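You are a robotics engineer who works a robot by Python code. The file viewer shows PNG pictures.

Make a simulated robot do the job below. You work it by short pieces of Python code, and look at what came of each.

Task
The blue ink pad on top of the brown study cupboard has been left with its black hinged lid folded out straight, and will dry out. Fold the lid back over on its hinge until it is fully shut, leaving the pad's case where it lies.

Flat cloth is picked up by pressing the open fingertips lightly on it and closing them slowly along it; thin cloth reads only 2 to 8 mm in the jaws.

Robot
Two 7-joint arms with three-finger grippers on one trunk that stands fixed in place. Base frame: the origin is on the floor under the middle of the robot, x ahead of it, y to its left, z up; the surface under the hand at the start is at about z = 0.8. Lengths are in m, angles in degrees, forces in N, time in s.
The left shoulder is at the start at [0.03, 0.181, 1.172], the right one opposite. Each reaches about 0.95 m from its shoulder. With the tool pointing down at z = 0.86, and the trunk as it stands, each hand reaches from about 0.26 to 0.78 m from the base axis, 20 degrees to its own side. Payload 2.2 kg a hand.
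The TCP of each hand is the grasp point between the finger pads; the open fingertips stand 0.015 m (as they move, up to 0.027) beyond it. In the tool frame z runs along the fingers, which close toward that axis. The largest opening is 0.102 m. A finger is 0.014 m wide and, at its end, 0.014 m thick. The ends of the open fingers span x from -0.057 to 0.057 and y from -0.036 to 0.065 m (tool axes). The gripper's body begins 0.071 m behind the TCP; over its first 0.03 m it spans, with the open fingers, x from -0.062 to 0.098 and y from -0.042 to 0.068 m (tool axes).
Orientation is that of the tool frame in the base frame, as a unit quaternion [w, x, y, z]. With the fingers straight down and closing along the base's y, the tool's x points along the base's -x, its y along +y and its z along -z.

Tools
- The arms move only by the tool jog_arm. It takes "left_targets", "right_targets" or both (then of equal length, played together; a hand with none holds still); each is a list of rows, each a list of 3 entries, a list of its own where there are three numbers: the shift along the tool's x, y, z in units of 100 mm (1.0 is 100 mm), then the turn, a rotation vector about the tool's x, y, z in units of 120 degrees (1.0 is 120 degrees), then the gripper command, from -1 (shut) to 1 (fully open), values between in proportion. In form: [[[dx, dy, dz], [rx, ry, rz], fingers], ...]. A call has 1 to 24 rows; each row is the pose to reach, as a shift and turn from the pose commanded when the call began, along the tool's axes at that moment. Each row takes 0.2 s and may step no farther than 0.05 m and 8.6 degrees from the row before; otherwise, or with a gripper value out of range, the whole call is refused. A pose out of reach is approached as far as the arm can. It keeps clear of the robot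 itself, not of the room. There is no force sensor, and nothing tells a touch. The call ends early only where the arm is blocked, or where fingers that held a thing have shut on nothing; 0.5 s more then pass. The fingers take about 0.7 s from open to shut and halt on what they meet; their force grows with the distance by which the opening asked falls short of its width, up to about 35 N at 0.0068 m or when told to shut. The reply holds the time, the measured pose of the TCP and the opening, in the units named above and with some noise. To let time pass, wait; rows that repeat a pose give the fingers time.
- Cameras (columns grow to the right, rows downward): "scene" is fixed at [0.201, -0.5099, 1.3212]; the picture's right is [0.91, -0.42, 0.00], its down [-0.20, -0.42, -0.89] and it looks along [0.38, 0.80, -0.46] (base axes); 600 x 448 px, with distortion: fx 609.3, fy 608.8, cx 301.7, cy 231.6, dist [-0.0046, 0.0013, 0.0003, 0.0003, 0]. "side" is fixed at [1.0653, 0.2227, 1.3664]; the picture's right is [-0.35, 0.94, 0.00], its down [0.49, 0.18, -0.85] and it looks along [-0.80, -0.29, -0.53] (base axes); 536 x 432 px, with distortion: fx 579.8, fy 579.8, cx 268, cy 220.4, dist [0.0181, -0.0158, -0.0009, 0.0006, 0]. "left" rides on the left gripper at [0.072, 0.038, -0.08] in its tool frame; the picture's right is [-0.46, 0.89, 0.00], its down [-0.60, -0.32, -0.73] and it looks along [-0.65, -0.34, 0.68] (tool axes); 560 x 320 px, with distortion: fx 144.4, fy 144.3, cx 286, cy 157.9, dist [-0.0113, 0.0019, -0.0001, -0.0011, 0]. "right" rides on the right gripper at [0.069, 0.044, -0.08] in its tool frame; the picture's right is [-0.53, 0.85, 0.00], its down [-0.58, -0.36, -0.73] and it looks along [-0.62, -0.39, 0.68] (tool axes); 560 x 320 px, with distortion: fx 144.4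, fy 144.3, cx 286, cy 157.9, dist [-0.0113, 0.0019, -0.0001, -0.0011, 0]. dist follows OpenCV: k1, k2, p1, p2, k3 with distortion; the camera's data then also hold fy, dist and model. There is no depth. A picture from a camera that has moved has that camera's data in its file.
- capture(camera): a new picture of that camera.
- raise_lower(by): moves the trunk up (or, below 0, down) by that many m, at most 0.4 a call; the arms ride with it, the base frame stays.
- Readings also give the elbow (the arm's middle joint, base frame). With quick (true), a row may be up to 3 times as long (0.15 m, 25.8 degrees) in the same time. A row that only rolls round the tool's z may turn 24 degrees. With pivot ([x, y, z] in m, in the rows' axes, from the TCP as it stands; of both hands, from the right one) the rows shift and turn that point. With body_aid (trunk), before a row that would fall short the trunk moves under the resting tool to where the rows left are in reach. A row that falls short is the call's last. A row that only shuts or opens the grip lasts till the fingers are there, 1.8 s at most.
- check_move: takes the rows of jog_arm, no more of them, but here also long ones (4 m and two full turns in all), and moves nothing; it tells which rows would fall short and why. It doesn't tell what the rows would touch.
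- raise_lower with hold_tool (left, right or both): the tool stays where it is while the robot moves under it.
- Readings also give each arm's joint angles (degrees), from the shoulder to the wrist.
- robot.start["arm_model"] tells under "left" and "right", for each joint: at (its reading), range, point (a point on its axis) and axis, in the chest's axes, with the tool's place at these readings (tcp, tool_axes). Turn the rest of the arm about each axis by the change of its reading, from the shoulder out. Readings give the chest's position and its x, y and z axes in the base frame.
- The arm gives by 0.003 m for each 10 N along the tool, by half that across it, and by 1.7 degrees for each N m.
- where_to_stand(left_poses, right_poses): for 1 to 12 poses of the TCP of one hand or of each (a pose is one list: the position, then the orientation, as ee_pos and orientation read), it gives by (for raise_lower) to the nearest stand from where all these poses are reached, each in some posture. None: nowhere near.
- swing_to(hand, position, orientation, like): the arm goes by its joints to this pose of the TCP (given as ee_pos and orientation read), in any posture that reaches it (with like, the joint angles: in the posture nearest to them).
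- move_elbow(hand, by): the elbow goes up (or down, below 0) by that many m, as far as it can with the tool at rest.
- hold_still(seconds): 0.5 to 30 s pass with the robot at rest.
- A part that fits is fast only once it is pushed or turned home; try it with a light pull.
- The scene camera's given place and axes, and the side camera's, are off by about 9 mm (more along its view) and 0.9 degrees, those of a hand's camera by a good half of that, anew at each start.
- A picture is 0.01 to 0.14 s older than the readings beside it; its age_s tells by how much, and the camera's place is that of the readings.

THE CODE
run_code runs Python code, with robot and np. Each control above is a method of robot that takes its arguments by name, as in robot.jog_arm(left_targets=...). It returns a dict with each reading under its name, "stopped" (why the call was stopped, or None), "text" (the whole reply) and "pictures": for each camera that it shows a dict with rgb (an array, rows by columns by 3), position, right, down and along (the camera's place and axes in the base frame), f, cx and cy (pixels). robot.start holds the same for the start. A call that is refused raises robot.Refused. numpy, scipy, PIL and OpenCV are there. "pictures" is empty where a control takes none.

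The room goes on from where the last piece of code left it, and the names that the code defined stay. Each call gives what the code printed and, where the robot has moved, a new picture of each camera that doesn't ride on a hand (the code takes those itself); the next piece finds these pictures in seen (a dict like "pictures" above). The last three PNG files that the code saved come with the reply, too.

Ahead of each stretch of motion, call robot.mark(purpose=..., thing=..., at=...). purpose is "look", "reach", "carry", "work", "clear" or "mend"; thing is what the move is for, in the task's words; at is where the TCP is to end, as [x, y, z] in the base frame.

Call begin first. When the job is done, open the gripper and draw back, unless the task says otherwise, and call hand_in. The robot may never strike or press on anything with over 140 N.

Request:
begin()

```text
The code runs in /workdir/runs/start0.
t: 0.0
left_ee_pos: [0.5582, 0.2185, 1.0747]
left_orientation: [-0.001, 0.0, 1.0, 0.0]
left_width: 0.1
left_joint angles: [-1.3, 24.9, 9.8, 89.7, -23.8, 58.3, 14.3]
left_elbow: [0.2489, 0.2793, 1.4562]
right_ee_pos: [0.5293, -0.1953, 1.1119]
right_orientation: [-0.001, 0.0, 1.0, 0.001]
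right_width: 0.0996
right_joint angles: [-5.1, 17.5, 13.4, 91.7, -22.9, 61.2, 16.9]
right_elbow: [0.2136, -0.2749, 1.4792]
trunk travel left (down, up): [-0.256, 0.284]
chest position: [0.0047, -0.0007, 1.1699]
chest axes: [[1.0, -0.0002, -0.0033], [0.0002, 1.0, -0.0001], [0.0033, 0.0001, 1.0]]
at 0 s; pictures: scene, side
```

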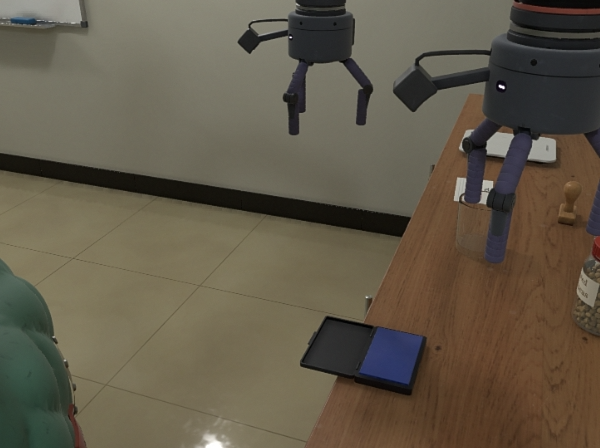

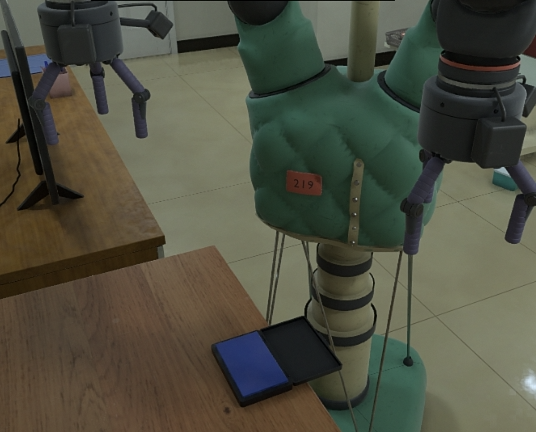

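```python
from PIL import Image
import cv2
print(robot.start.keys())
print(robot.start['arm_model'])
P={}
for c in ['scene','side','left','right']:
    r=robot.capture(camera=c)
    p=r['pictures'][c]; P[c]=p
    print(c,{k:v for k,v in p.items() if k!='rgb'})
    Image.fromarray(p['rgb']).save(c+'0.png')
def crop(p,box,s,name):
    im=Image.fromarray(p['rgb']).crop(box); im=im.resize((im.width*s,im.height*s),Image.BICUBIC); im.save(name)
crop(P['left'],(0,0,560,320),2,'l.png')
crop(P['right'],(0,0,560,320),2,'r.png')
```

```text
dict_keys(['stopped', 'text', 't', 'left_ee_pos', 'left_orientation', 'left_width', 'left_joint angles', 'left_elbow', 'right_ee_pos', 'right_orientation', 'right_width', 'right_joint angles', 'right_elbow', 'trunk travel left (down, up)', 'chest position', 'chest axes', 'pictures', 'arm_model'])
{'left': {'at': [-1.32, 24.89, 9.79, 89.67, -23.76, 58.32, 14.34], 'range': [[-129.0, 129.0], [-84.0, 118.0], [-26.0, 95.0], [2.0, 147.0], [-164.0, 164.0], [-115.0, 115.0], [-172.0, 172.0]], 'point': [[0.0267, 0.1238, -0.1559], [0.0262, 0.1812, 0.0014], [0.1044, 0.2377, 0.1618], [0.2418, 0.2801, 0.2877], [0.3546, 0.267, 0.2598], [0.549, 0.2173, 0.1374], [0.5494, 0.2173, 0.0674]], 'axis': [[-0.0031, 0.3429, 0.9394], [0.0242, 0.9391, -0.3427], [0.0242, 0.9391, -0.3427], [0.0242, 0.9391, -0.3427], [-0.8272, 0.2113, 0.5207], [0.2483, 0.9687, 0.0013], [-0.0054, 0.0, 1.0]], 'slides': [False, False, False, False, False, False, False], 'tcp': [0.5502, 0.2173, -0.0911], 'tool_axes': [[-1.0, 0.0007, -0.0054], [0.0007, 1.0, 0.0], [0.0054, 0.0, -1.0]]}, 'right': {'at': [-5.12, 17.51, 13.37, 91.7, -22.89, 61.18, 16.93], 'range': [[-129.0, 129.0], [-84.0, 118.0], [-26.0, 95.0], [2.0, 147.0], [-164.0, 164.0], [-115.0, 115.0], [-172.0, 172.0]], 'point': [[0.0267, -0.1239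, -0.1559], [0.0262, -0.1813, 0.0014], [0.0817, -0.2378, 0.171], [0.2095, -0.2754, 0.308], [0.3227, -0.2565, 0.286], [0.5204, -0.1965, 0.1738], [0.5207, -0.1964, 0.1038]], 'axis': [[0.0031, 0.343, -0.9394], [-0.0903, 0.9356, 0.3413], [-0.0903, 0.9356, 0.3413], [-0.0903, 0.9356, 0.3413], [0.8409, 0.2553, -0.4772], [-0.2908, 0.9568, -0.0006], [0.0054, 0.0011, -1.0]], 'slides': [False, False, False, False, False, False, False], 'tcp': [0.5216, -0.1963, -0.0547], 'tool_axes': [[-1.0, 0.0004, -0.0054], [0.0004, 1.0, 0.0011], [0.0054, 0.0011, -1.0]]}}
scene {'position': array([ 0.201 , -0.5099,  1.3212]), 'right': array([ 0.9054, -0.4245,  0.    ]), 'down': array([-0.1967, -0.4196, -0.8861]), 'along': array([ 0.3762,  0.8023, -0.4634]), 'f': 609.3, 'cx': 301.7, 'cy': 231.6, 'fy': 608.8, 'dist': array([-0.0046,  0.0013,  0.0003,  0.0003,  0.    ]), 'model': 'radial', 'age_s': 0.038}
side {'position': array([1.0653, 0.2227, 1.3664]), 'right': array([-0.3453,  0.9385,  0.    ]), 'down': array([ 0.4931,  0.1814, -0.8509]), 'along': array([-0.7985, -0.2938, -0.5254]), 'f': 579.8, 'cx': 268.0, 'cy': 220.4, 'fy': 579.8, 'dist': array([ 0.0181, -0.0158, -0.0009,  0.0006,  0.    ]), 'model': 'radial', 'age_s': 0.038}
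left {'position': array([0.4856, 0.2554, 1.1532]), 'right': array([ 0.4669,  0.8843, -0.0015]), 'down': array([ 0.6047, -0.3181,  0.7302]), 'along': array([ 0.6452, -0.3418, -0.6833]), 'f': 144.4, 'cx': 286.0, 'cy': 157.9, 'fy': 144.3, 'dist': array([-0.0113,  0.0019, -0.0001, -0.0011,  0.    ]), 'model': 'radial', 'age_s': 0.043}
right {'position': array([ 0.4614, -0.1523,  1.1913]), 'right': array([5.351e-01, 8.448e-01, 3.000e-04]), 'down': array([ 0.577 , -0.3659,  0.7302]), 'along': array([ 0.617 , -0.3906, -0.6833]), 'f': 144.4, 'cx': 286.0, 'cy': 157.9, 'fy': 144.3, 'dist': array([-0.0113,  0.0019, -0.0001, -0.0011,  0.    ]), 'model': 'radial', 'age_s': 0.022}
at 0 s; pictures: right0.png, l.png, r.png
```

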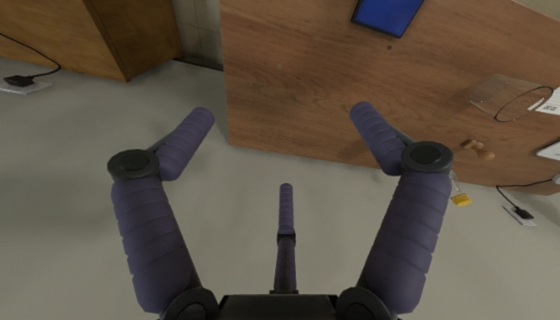

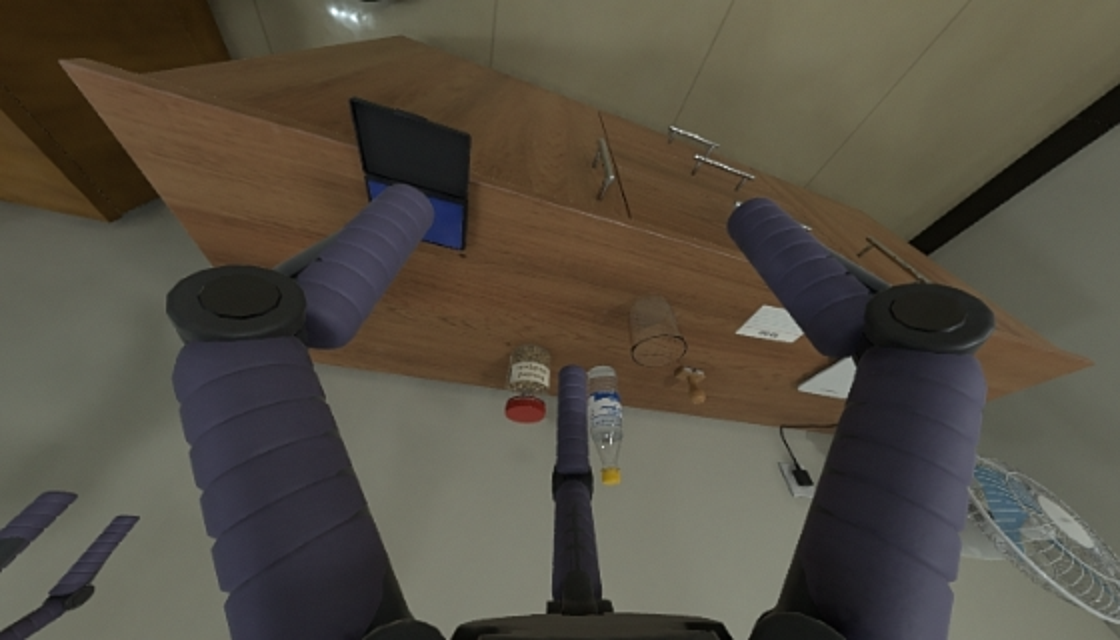

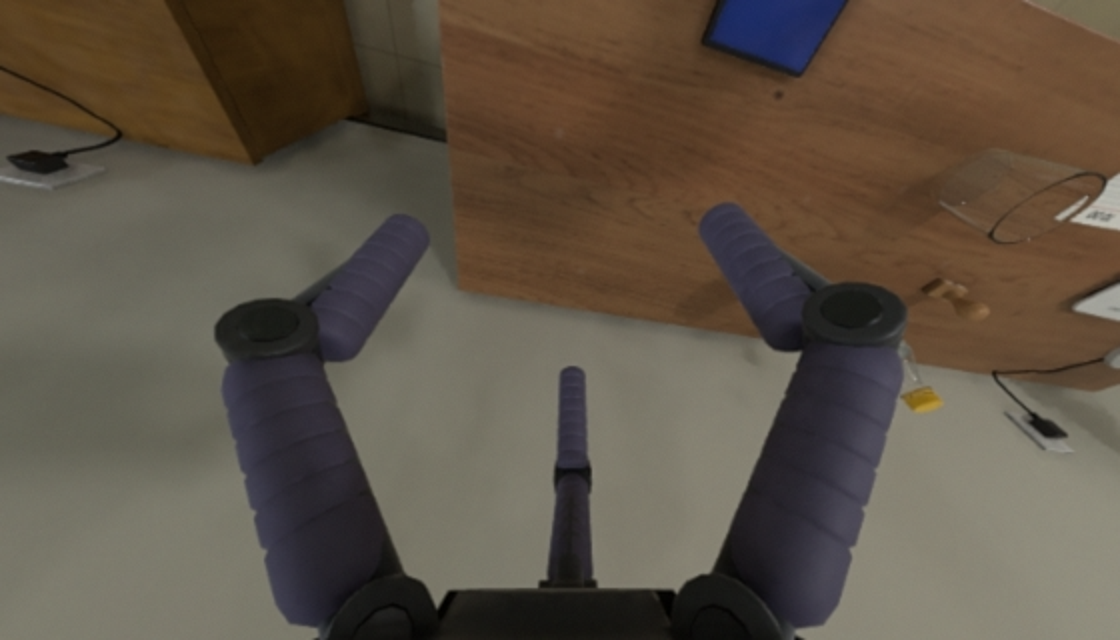

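```python
def crop(p,box,s,name,g=1.0):
    a=(255*(p['rgb']/255.)**g).astype(np.uint8)
    im=Image.fromarray(a).crop(box); im=im.resize((im.width*s,im.height*s),Image.BICUBIC); im.save(name)
crop(P['scene'],(290,300,440,410),8,'a.png',0.6)
crop(P['side'],(200,305,350,415),8,'b.png',0.6)
crop(P['left'],(160,35,260,135),10,'c.png',0.6)
```

```text
at 0 s; pictures: a.png, b.png, c.png
```

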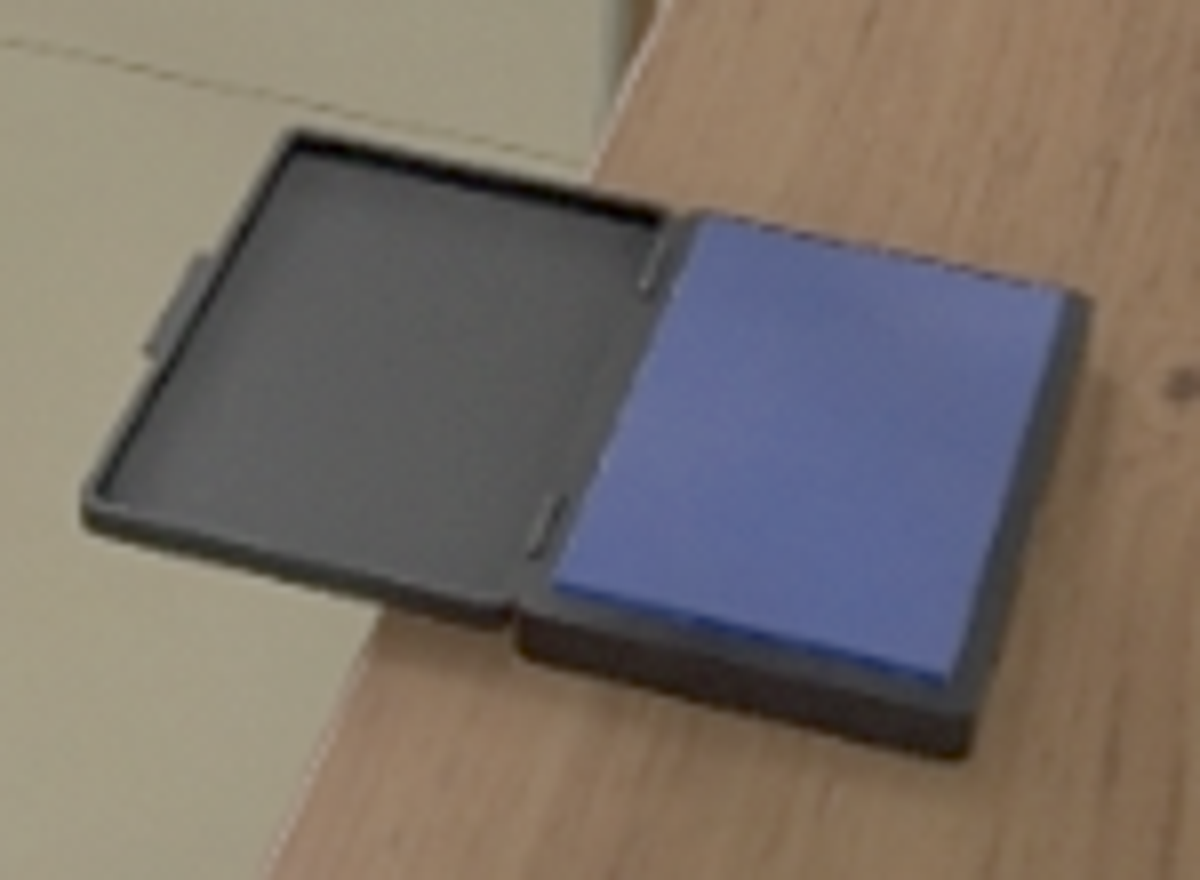

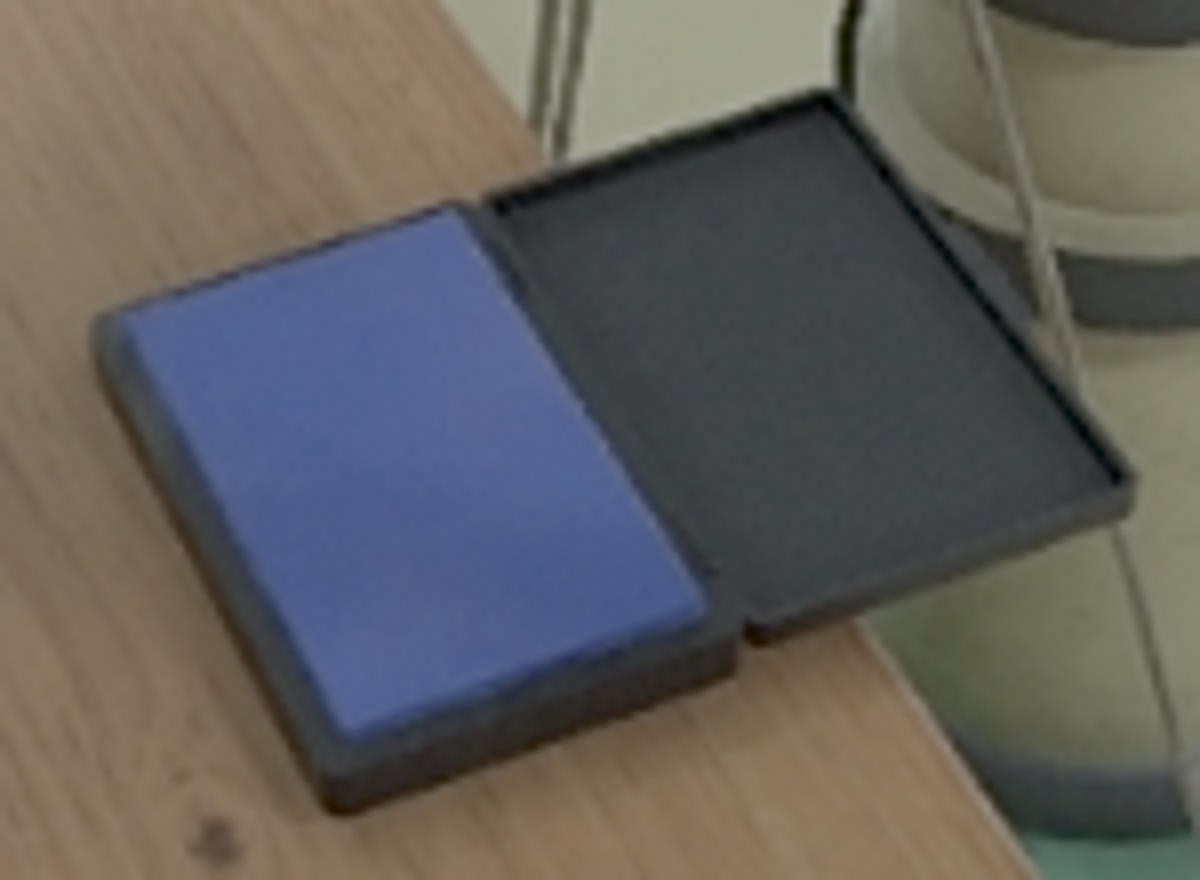

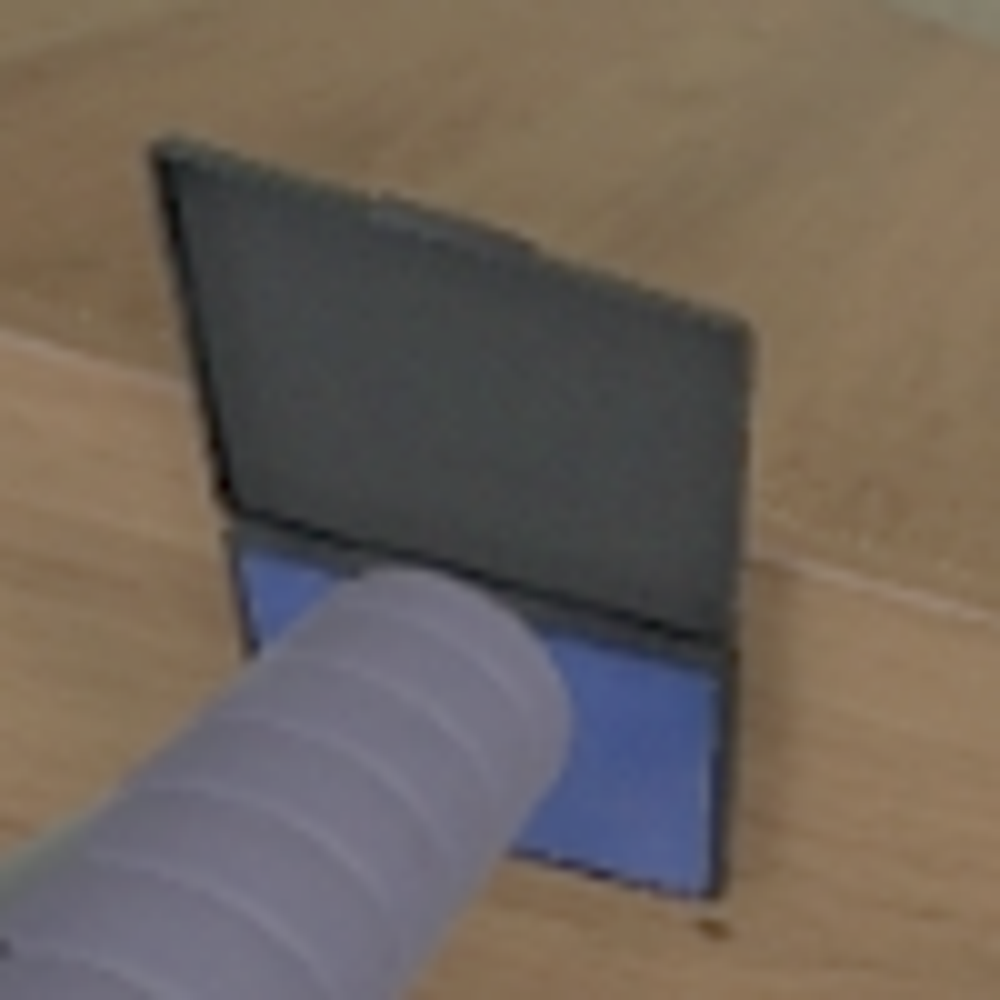

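```python
from scipy.spatial.transform import Rotation as Rot
from scipy.optimize import least_squares
def K(p): return np.array([[p['f'],0,p['cx']],[0,p['fy'],p['cy']],[0,0,1]])
def ray(p,uv):
    n=cv2.undistortPoints(np.array([[uv]],float),K(p),np.array(p['dist']))[0,0]
    d=n[0]*p['right']+n[1]*p['down']+p['along']; return np.array(p['position']),d/np.linalg.norm(d)
def proj(p,X):
    X=np.atleast_2d(X)-p['position']; c=np.stack([X@p['right'],X@p['down'],X@p['along']],1)
    return cv2.projectPoints(c,np.zeros(3),np.zeros(3),K(p),np.array(p['dist']))[0][:,0]
def tri(rs):
    A=np.zeros((3,3));b=np.zeros(3)
    for o,d in rs:
        M=np.eye(3)-np.outer(d,d);A+=M;b+=M@o
    X=np.linalg.solve(A,b); return X,[np.linalg.norm(np.cross(X-o,d)) for o,d in rs]
def un(o,s,uv): return (o[0]+uv[0]/s-0.5,o[1]+uv[1]/s-0.5)
S=lambda *uv:un((290,300),8,uv); D=lambda *uv:un((200,305),8,uv); L=lambda *uv:un((160,35),10,uv)
obs={
'lid+':{'scene':S(291,125),'side':D(1139,478),'left':L(755,325)},
'lid-':{'scene':S(80,497),'side':D(832,86),'left':L(153,138)},
'bh+':{'scene':S(703,215),'side':D(706,607),'left':L(718,680)},
'bh-':{'scene':S(553,580),'side':D(452,207),'left':L(243,550)},
'bf+':{'scene':S(1063,292),'side':D(345,730),'left':L(705,893)},
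'bf-':{'scene':S(947,675),'side':D(130,320)},
'knot':{'scene':S(1185,383),'side':D(215,840),'left':L(712,928)},
}
for k,o in obs.items():
    X,e=tri([ray(P[c],uv) for c,uv in o.items()]); X2,e2=tri([ray(P[c],o[c]) for c in ['scene','side']])
    print(k,X.round(4),np.round(e,4),X2.round(4),np.round(e2,4))
crop(P['right'],(340,0,440,60),10,'c.png',0.6)
crop(P['scene'],(0,0,600,448),2,'a.png',0.7)
crop(P['side'],(0,0,536,432),2,'b.png',0.7)
```

```text
lid+ [0.5241 0.1216 0.8147] [0.01   0.0042 0.0097] [0.532  0.1235 0.8165] [0.0044 0.0044]
lid- [0.4477 0.0455 0.8159] [0.0097 0.0062 0.0111] [0.4563 0.049  0.8148] [0.004 0.004]
bh+ [0.5758 0.0639 0.817 ] [0.0083 0.0055 0.0083] [0.5827 0.0672 0.8181] [0.0042 0.0042]
bh- [ 0.5037 -0.0071  0.8185] [0.0097 0.007  0.0104] [ 0.5123 -0.0028  0.8177] [0.0048 0.0048]
bf+ [0.6186 0.0192 0.8177] [0.0081 0.0067 0.0078] [0.6252 0.0233 0.8184] [0.0051 0.0051]
bf- [ 0.5556 -0.045   0.8163] [0.0058 0.0058] [ 0.5556 -0.045   0.8163] [0.0058 0.0058]
knot [0.6337 0.0036 0.8044] [0.0082 0.0072 0.0082] [0.6405 0.0079 0.8049] [0.0051 0.0051]
at 0 s; pictures: c.png, a.png, b.png
```

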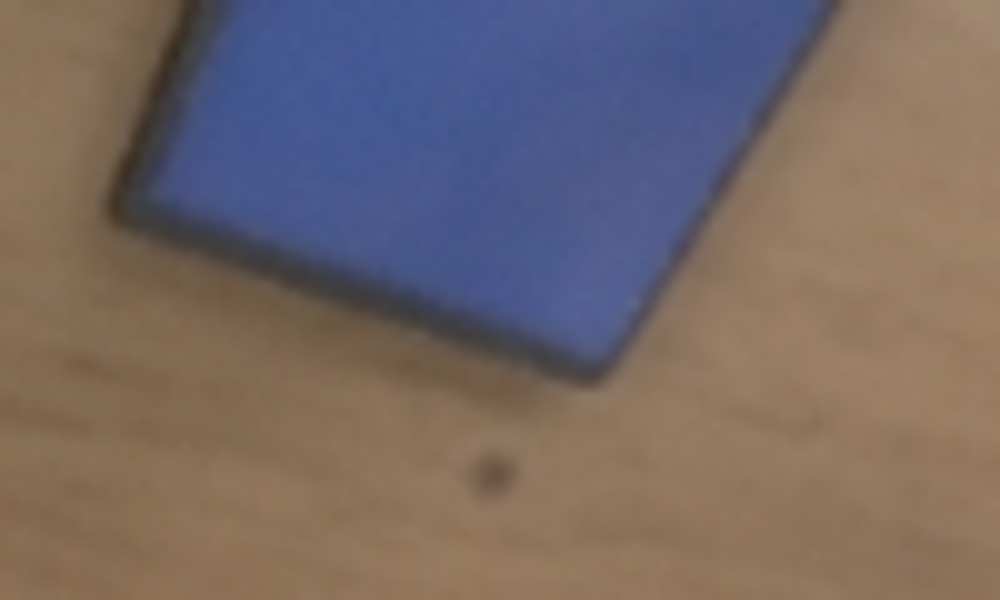

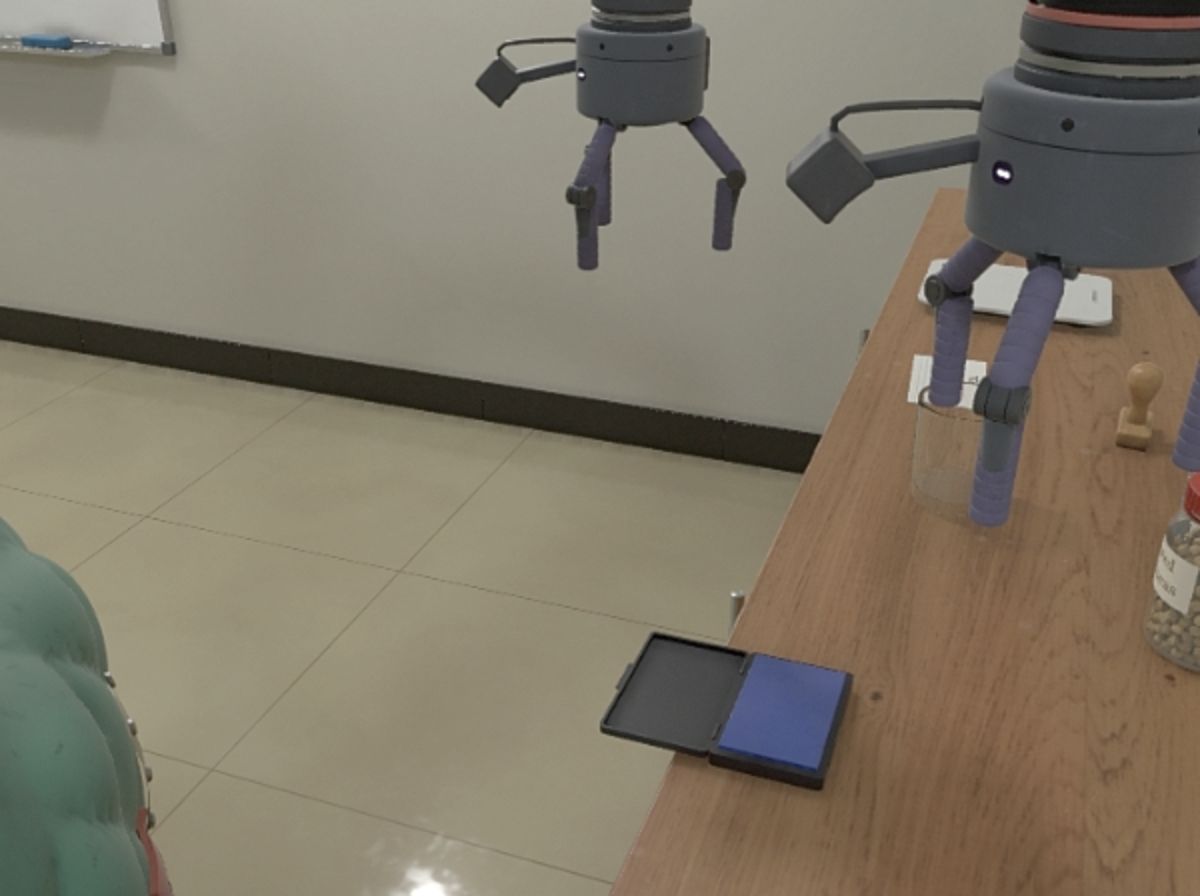

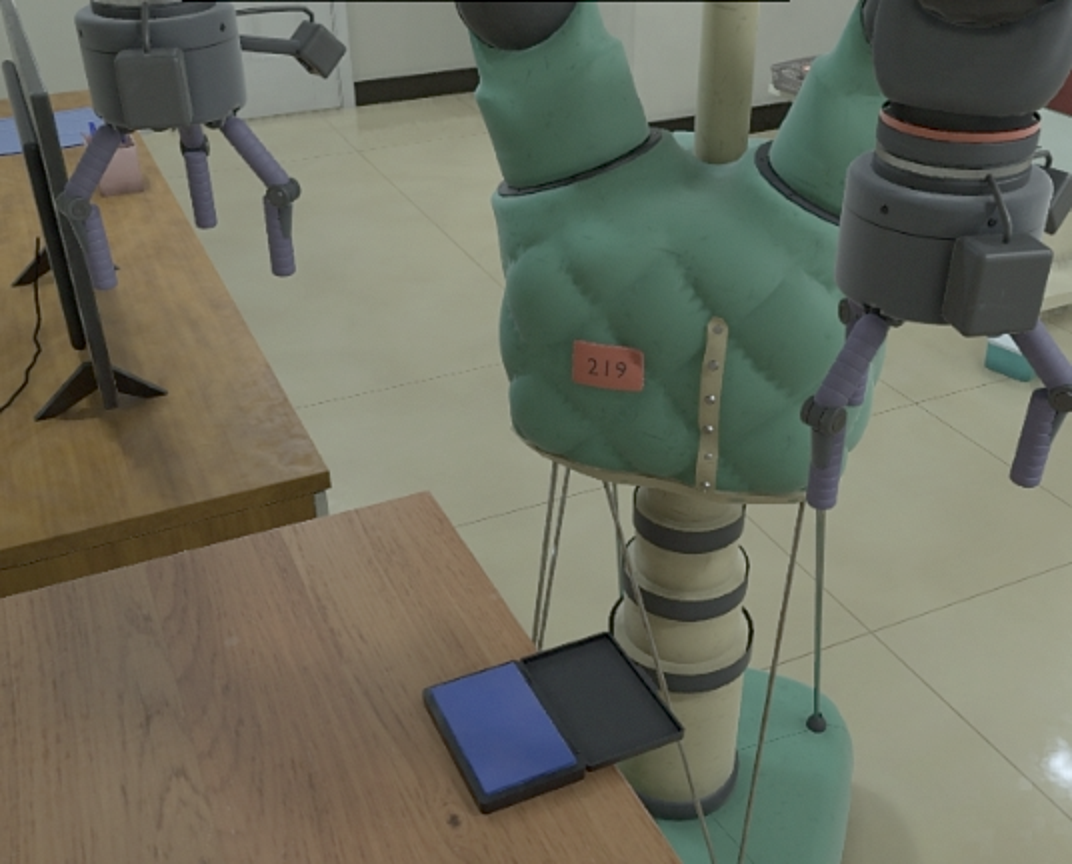

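```python
def Rq(q): return Rot.from_quat([q[1],q[2],q[3],q[0]]).as_matrix()
st=robot.start
tipsT=np.array([[0.0495,-0.0286,0.015],[-0.0495,-0.0286,0.015],[0,0.0572,0.015]])
tiles=[]
for c in ['scene','side']:
    row=[]
    for hnd in ['left','right']:
        X=np.array(st[hnd+'_ee_pos'])+tipsT@Rq(st[hnd+'_orientation']).T
        uv=proj(P[c],X); print(c,hnd,uv.round(1).tolist())
        for q in uv:
            x0,y0=int(q[0])-20,int(q[1])-20
            a=(255*(P[c]['rgb']/255.)**0.6).astype(np.uint8)
            t=np.array(Image.fromarray(a).crop((x0,y0,x0+40,y0+40)).resize((400,400),Image.BICUBIC))
            cv2.circle(t,(int((q[0]-x0+.5)*10),int((q[1]-y0+.5)*10)),4,(255,0,0),-1)
            cv2.putText(t,f'{x0},{y0}',(5,20),0,0.7,(255,255,0),2)
            row.append(t)
    Image.fromarray(np.vstack([np.hstack(row[:3]),np.hstack(row[3:])])).save(c+'_t.png')
```

```text
scene left [[287.6, 138.2], [353.6, 128.3], [294.8, 116.1]]
scene right [[483.8, 264.8], [584.2, 237.5], [463.2, 206.2]]
side left [[420.4, 201.9], [405.8, 252.2], [505.6, 242.0]]
side right [[97.8, 110.1], [47.4, 139.9], [136.1, 134.0]]
at 0 s; pictures: scene_t.png, side_t.png
```

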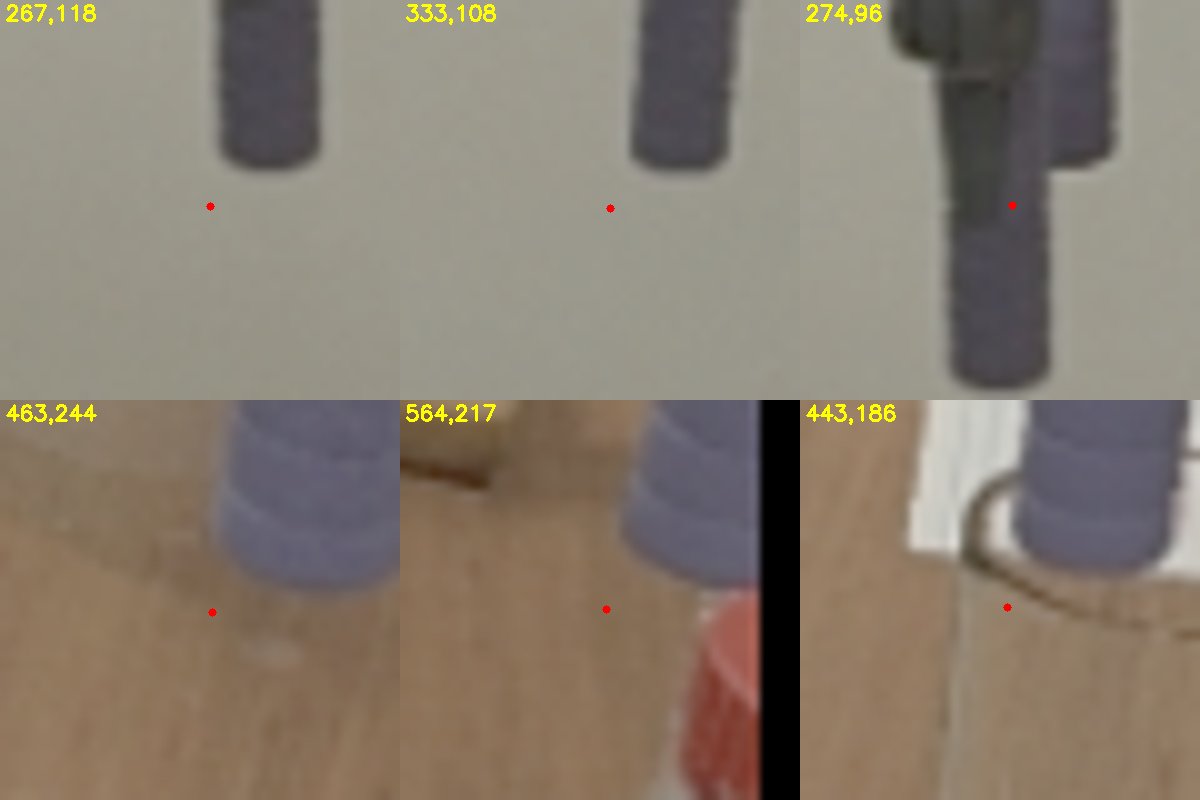

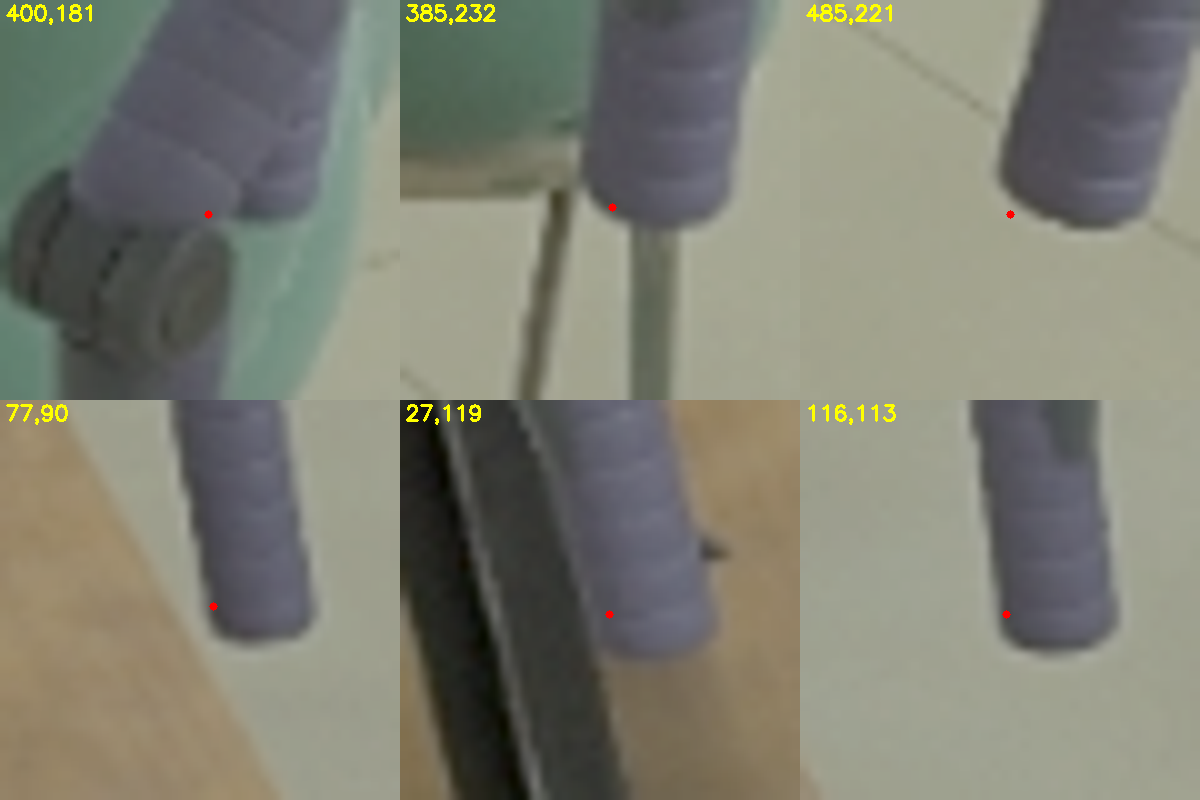

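```python
tipobs={('scene','left'):[((267,118),(270,155)),((333,108),(279,157)),((274,96),(268,153))],
('scene','right'):[((463,244),(315,150)),((564,217),(308,150)),((443,186),(292,145))],
('side','left'):[((400,181),(255,195)),((385,232),(256,192)),((485,221),(274,194))],
('side','right'):[((77,90),(263,223)),((27,119),(259,238)),((116,113),(258,232))]}
Rr=lambda *uv:un((340,0),10,uv)
obs['bf+']['right']=Rr(597,352); obs['bf-']['right']=Rr(148,192); obs['knot']['right']=Rr(493,473)
obs['cbf-']={'scene':S(970,765)}; obs['ctf-']={'scene':S(977,713),'right':Rr(106,218),'side':D(88,322)}
obs['cbh-']={'scene':S(516,660)}; obs['cth-']={'scene':S(517,608)}
obs['cbf+']={'side':D(335,822)}; obs['ctf+']={'side':D(330,778),'right':Rr(602,388)}
obs['cbh+']={'side':D(740,675)}; obs['cth+']={'side':D(742,632)}
obs['lb-']={'scene':S(80,528)}; obs['lb+']={'side':D(1135,512)}
cams=['scene','side','left','right']
def corr(p,v):
    R=Rot.from_rotvec(v[3:]).as_matrix(); q=dict(p); q['position']=p['position']+v[:3]
    for k in ['right','down','along']: q[k]=R@p[k]
    return q
def model(m):
    hx,hy,zt,yaw,Ln,W,H,mg,hb,tl,kx,ky,dz=m
    u=np.array([np.cos(yaw),np.sin(yaw),0]);h=np.array([-np.sin(yaw),np.cos(yaw),0]);z=np.array([0,0,1.]);O=np.array([hx,hy,zt])
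    M={'knot':np.array([kx,ky,zt])}
    for s,n in [(1,'+'),(-1,'-')]:
        M['lid'+n]=O-Ln*u+s*W/2*h+(H+dz)*z; M['lb'+n]=M['lid'+n]-tl*z
        M['bh'+n]=O+(mg+.001)*u+s*(W/2-mg)*h+(H+hb)*z; M['bf'+n]=O+(Ln-mg)*u+s*(W/2-mg)*h+(H+hb)*z
        M['cbf'+n]=O+Ln*u+s*W/2*h; M['ctf'+n]=M['cbf'+n]+H*z
        M['cbh'+n]=O+.001*u+s*W/2*h; M['cth'+n]=M['cbh'+n]+H*z
    return M
def res(x):
    C={c:corr(P[c],x[6*i:6*i+6]) for i,c in enumerate(cams)}; M=model(x[24:]); r=[]
    for k,o in obs.items():
        for c,uv in o.items(): r+=list((proj(C[c],M[k])[0]-uv)/0.5)
    for (c,hnd),l in tipobs.items():
        X=np.array(st[hnd+'_ee_pos'])+tipsT@Rq(st[hnd+'_orientation']).T
        r+=list(((proj(C[c],X)-np.array([un(o,10,uv) for o,uv in l]))/1.0).ravel())
    for i in range(4):
        s=1 if i<2 else .55
        r+=list(x[6*i:6*i+3]/(0.006*s))+list(x[6*i+3:6*i+6]/(0.01*s))
    return np.array(r)
x0=np.r_[np.zeros(24),0.54,0.03,0.8,-0.8,0.072,0.107,0.012,0.004,0.002,0.006,0.635,0.004,0]
sol=least_squares(res,x0,x_scale=0.01); X=sol.x
print(X[:24].reshape(4,6).round(4),X[24:].round(4),np.degrees(X[27]),np.sqrt(np.mean(sol.fun**2)))
print(np.sqrt(np.diag(np.linalg.inv(sol.jac.T@sol.jac)))[24:].round(4))
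print(sol.fun.round(1))
CV={c:X[6*i:6*i+6] for i,c in enumerate(cams)}
C={c:corr(P[c],CV[c]) for c in cams}
hx,hy,zt,yaw,Ln,W,H=X[24:31]
U=np.array([np.cos(yaw),np.sin(yaw),0]);Hh=np.array([-np.sin(yaw),np.cos(yaw),0]);Z=np.array([0,0,1.]);O=np.array([hx,hy,zt+H]);B=np.stack([U,Hh,Z],1)
def onz(p,uv,z):
    o,d=ray(p,uv);return o+d*(z-o[2])/d[2]
for c,uv in [('scene',S(270,878)),('scene',S(670,0)),('side',D(1035,878)),('side',(214.5,245.5)),('scene',(475,250)),('scene',(595,328))]:
    q=onz(C[c],uv,zt);print(c,q.round(3),((q-O)@B).round(3))
q,e=tri([ray(C['scene'],(368,298)),ray(C['left'],(302,98))]);print(q,e,(q-O)@B)
```

```text
[[-0.0068  0.0017 -0.0024 -0.0045  0.0019  0.0017]
 [ 0.0023  0.0017 -0.0031 -0.0116  0.0029  0.0048]
 [ 0.0079 -0.0047 -0.0087  0.0039 -0.0042  0.0051]
 [ 0.0034  0.0012 -0.0048 -0.0026  0.0008  0.0001]] [ 5.364e-01  2.990e-02  8.003e-01 -7.847e-01  7.100e-02  1.084e-01
  1.010e-02  4.400e-03  3.000e-03  6.200e-03  6.341e-01  2.500e-03
  6.000e-04] -44.959114136322825 0.7633575689991354
[0.001  0.0007 0.0012 0.003  0.0003 0.0005 0.0005 0.0002 0.0005 0.0008
 0.0011 0.0008 0.0006]
[-0.2 -0.8  0.6  1.1 -0.8  1.5 -0.1  0.7 -0.2 -0.6  0.2  0.3  1.2 -0.1
  0.  -0.7 -1.1 -0.6  0.4  0.3  0.1  1.2  1.4  0.2  0.4 -0.5  0.1  0.8
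 -0.1 -1.1  0.6 -0.1  0.3 -0.2 -2.3 -0.7  0.6  0.9  0.6 -0.6  0.1 -0.1
  0.4 -0.8 -0.8 -0.5 -1.4  0.4 -1.7  0.6  1.3  0.3  0.  -0.1 -0.  -0.5
  0.4 -0.1 -0.6  0.3  0.1 -0.2 -1.7 -0.9  0.8 -0.4  0.5 -1.  -0.1  0.5
  1.1 -0.5  0.3  0.1 -0.8  0.1  0.2  0.3  0.2 -0.3 -0.3 -0.2  0.5  0.2
  0.1  1.   0.5  0.2 -1.   0.3 -0.   0.6  0.4 -0.3 -0.5 -0.2 -1.1  0.3
 -0.4 -0.5  0.2  0.2  0.4  0.3 -0.5 -1.2  0.3  0.5  2.4 -1.4 -2.6  0.7
 -0.8  0.9  1.   0.4 -1.5 -0.5  0.1  0. ]
scene [ 0.443 -0.035  0.8  ] [-0.02  -0.112 -0.01 ]
scene [0.614 0.136 0.8  ] [-0.02  0.13 -0.01]
side [0.598 0.121 0.8  ] [-0.021  0.109 -0.01 ]
side [ 0.313 -0.163  0.8  ] [-0.022 -0.295 -0.01 ]
scene [0.85  0.192 0.8  ] [ 0.108  0.337 -0.01 ]
scene [ 0.859 -0.056  0.8  ] [ 0.289  0.167 -0.01 ]
[0.66292622 0.21134092 0.74865648] [np.float64(0.010590735409038566), np.float64(0.010590735409038767)] [-0.03869625  0.21776601 -0.06177759]
at 0 s; pictures: none, as the robot has not moved
```

```python
from scipy.spatial.transform import Slerp
def Rtool(pitch,roll=0,yw=0):
    p=np.radians(pitch); z=np.cos(p)*U-np.sin(p)*Z; y=Hh; x=np.cross(y,z)
    return Rot.from_euler('z',yw,degrees=True).as_matrix()@np.stack([x,y,z],1)@Rot.from_euler('z',roll,degrees=True).as_matrix()
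def quat(R):
    q=Rot.from_matrix(R).as_quat();return [q[3],q[0],q[1],q[2]]
def rows(p0,R0,poses):
    return [[(R0.T@(p-p0)*10).tolist(),(np.degrees(Rot.from_matrix(R0.T@R).as_rotvec())/120).tolist(),float(g)] for p,R,g in poses]
def lin(p0,R0,p1,R1,n,g,ease=True):
    sl=Slerp([0,1],Rot.from_matrix([R0,R1]));out=[]
    for i in range(1,n+1):
        t=i/n; s=0.5*t+0.5*(3*t*t-2*t**3) if ease else t
        out.append((p0+(p1-p0)*s,sl(min(s,1)).as_matrix(),g))
    return out
pL=np.array(st['left_ee_pos']);RL=Rq(st['left_orientation'])
for pitch,roll,yw in [(25,0,0),(25,30,0),(25,-30,0),(15,0,0),(25,0,15)]:
    R1=Rtool(pitch,roll,yw); p1=O+B@np.array([-0.10,0,-0.03])-0.025*R1[:,2]
    ps=lin(pL,RL,p1,R1,12,-1)
    for th in np.linspace(185,0,11):
        t=np.radians(th); R=Rtool(np.interp(th,[0,150],[60,pitch]),roll,yw)
        ps.append((O+0.056*(np.cos(t)*U+np.sin(t)*Z)+0.018*(-np.sin(t)*U+np.cos(t)*Z)-0.025*R[:,2],R,-1))
    r=robot.check_move(left_targets=rows(pL,RL,ps)); print(pitch,roll,yw,p1.round(3),r['text'])
am=st['arm_model']['left']; cp=np.array(st['chest position']); ca=np.array(st['chest axes']).T
def fk(q):
    R=np.eye(3);t=np.zeros(3);pts=[]
    for i in range(7):
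        a=np.array(am['axis'][i]);p=np.array(am['point'][i]);pts.append(cp+ca@(R@p+t))
        Ri=Rot.from_rotvec(a*np.radians(q[i]-am['at'][i])).as_matrix(); t=R@(p-Ri@p)+t; R=R@Ri
    return cp+ca@(R@np.array(am['tcp'])+t),ca@R@np.array(am['tool_axes']).T,np.array(pts)
def ik(p,R,q0):
    lo,hi=np.array(am['range']).T
    def f(q):
        a,b,_=fk(q);return np.r_[(a-p)*1000,Rot.from_matrix(b@R.T).as_rotvec()*300,(q-q0)*0.02]
    return least_squares(f,q0,bounds=(lo,hi)).x
R1=Rtool(25); p1=O+B@np.array([-0.10,0,-0.03])-0.025*R1[:,2]
q=np.array(am['at'])
for p,R,g in lin(pL,RL,p1,R1,12,-1):
    q=ik(p,R,q);print(q.round(0))
print(fk(q)[2].round(3))
```

```text
25 0 0 [0.45  0.117 0.791] every row is in reach
25 30 0 [0.45  0.117 0.791] every row is in reach
25 -30 0 [0.45  0.117 0.791] every row is in reach
15 0 0 [0.449 0.118 0.787] every row is in reach
25 0 15 [0.446 0.112 0.791] every row is in reach
[ -0.  23.  11.  93. -24.  52.  13.]
[  0.  21.  14.  98. -25.  43.  11.]
[  2.  18.  17. 103. -26.  32.   8.]
[  4.  17.  20. 107. -27.  20.   5.]
[  7.  17.  23. 112. -28.   6.   1.]
[ 10.  18.  26. 115. -33.  -8.  -2.]
[ 15.  21.  30. 115. -37. -20.  -7.]
[ 19.  25.  34. 114. -42. -32. -12.]
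[ 23.  30.  37. 111. -48. -41. -17.]
[ 27.  36.  39. 107. -54. -47. -20.]
[ 30.  41.  40. 104. -60. -52. -23.]
[ 33.  45.  41. 101. -64. -54. -25.]
[[0.031 0.123 1.014]
 [0.031 0.181 1.171]
 [0.142 0.293 1.271]
 [0.302 0.381 1.215]
 [0.324 0.356 1.103]
 [0.303 0.263 0.888]
 [0.348 0.218 0.858]]
at 0 s; pictures: scene, side
```

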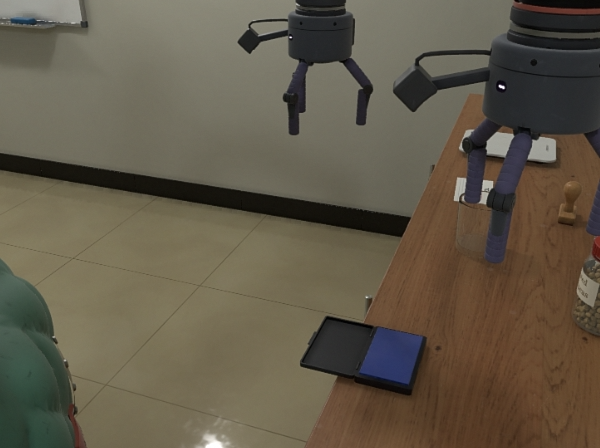

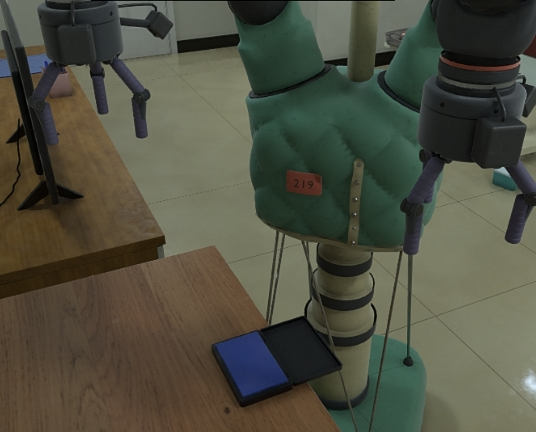

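```python
R1=Rtool(20); p1=O+B@np.array([-0.10,0,-0.02])-0.025*R1[:,2]
ps=lin(pL,RL,p1,R1,13,-1)
robot.mark(purpose='reach',thing="ink pad's black hinged lid",at=p1.tolist())
r=robot.jog_arm(left_targets=rows(pL,RL,ps)); print(r['text']); print(p1,quat(R1))
cur=(p1,R1)
def look(box1=(220,260,450,420),box2=(190,260,420,420),s=5):
    global Q
    Q={c:robot.capture(camera=c)['pictures'][c] for c in ['scene','side','left']}
    for c in ['scene','side']: Q[c]=corr(Q[c],CV[c])
    crop(Q['scene'],box1,s,'a.png',0.6);crop(Q['side'],box2,s,'b.png',0.6);crop(Q['left'],(0,0,560,320),2,'c.png',0.6)
look()
```

```text
t: 4.1
left_ee_pos: [0.4484, 0.1172, 0.8005]
left_orientation: [0.531, 0.314, 0.756, -0.219]
left_width: 0.0002
left_joint angles: [34.5, 51.1, 31.5, 106.3, -66.7, -60.0, -27.0]
left_elbow: [0.3047, 0.3975, 1.2035]
right_ee_pos: [0.5294, -0.195, 1.112]
right_orientation: [-0.001, 0.0, 1.0, 0.0]
right_width: 0.0996
right_joint angles: [-5.1, 17.7, 13.3, 91.5, -22.8, 61.3, 16.9]
right_elbow: [0.2139, -0.2755, 1.4774]
left joints allow a turn about the tool's z of: [150.0, -200.0]
trunk travel left (down, up): [-0.256, 0.284]
chest position: [0.0038, 0.0009, 1.1714]
chest axes: [[1.0, 0.0, -0.003], [0.0, 1.0, -0.0004], [0.003, 0.0004, 1.0]]
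[0.44904968 0.11716433 0.79898457] [np.float64(0.5299938123262922), np.float64(0.3132058732039889), np.float64(0.7569096066594485), np.float64(-0.21930911342898762)]
at 4 s; pictures: scene, side, a.png, b.png, c.png
```

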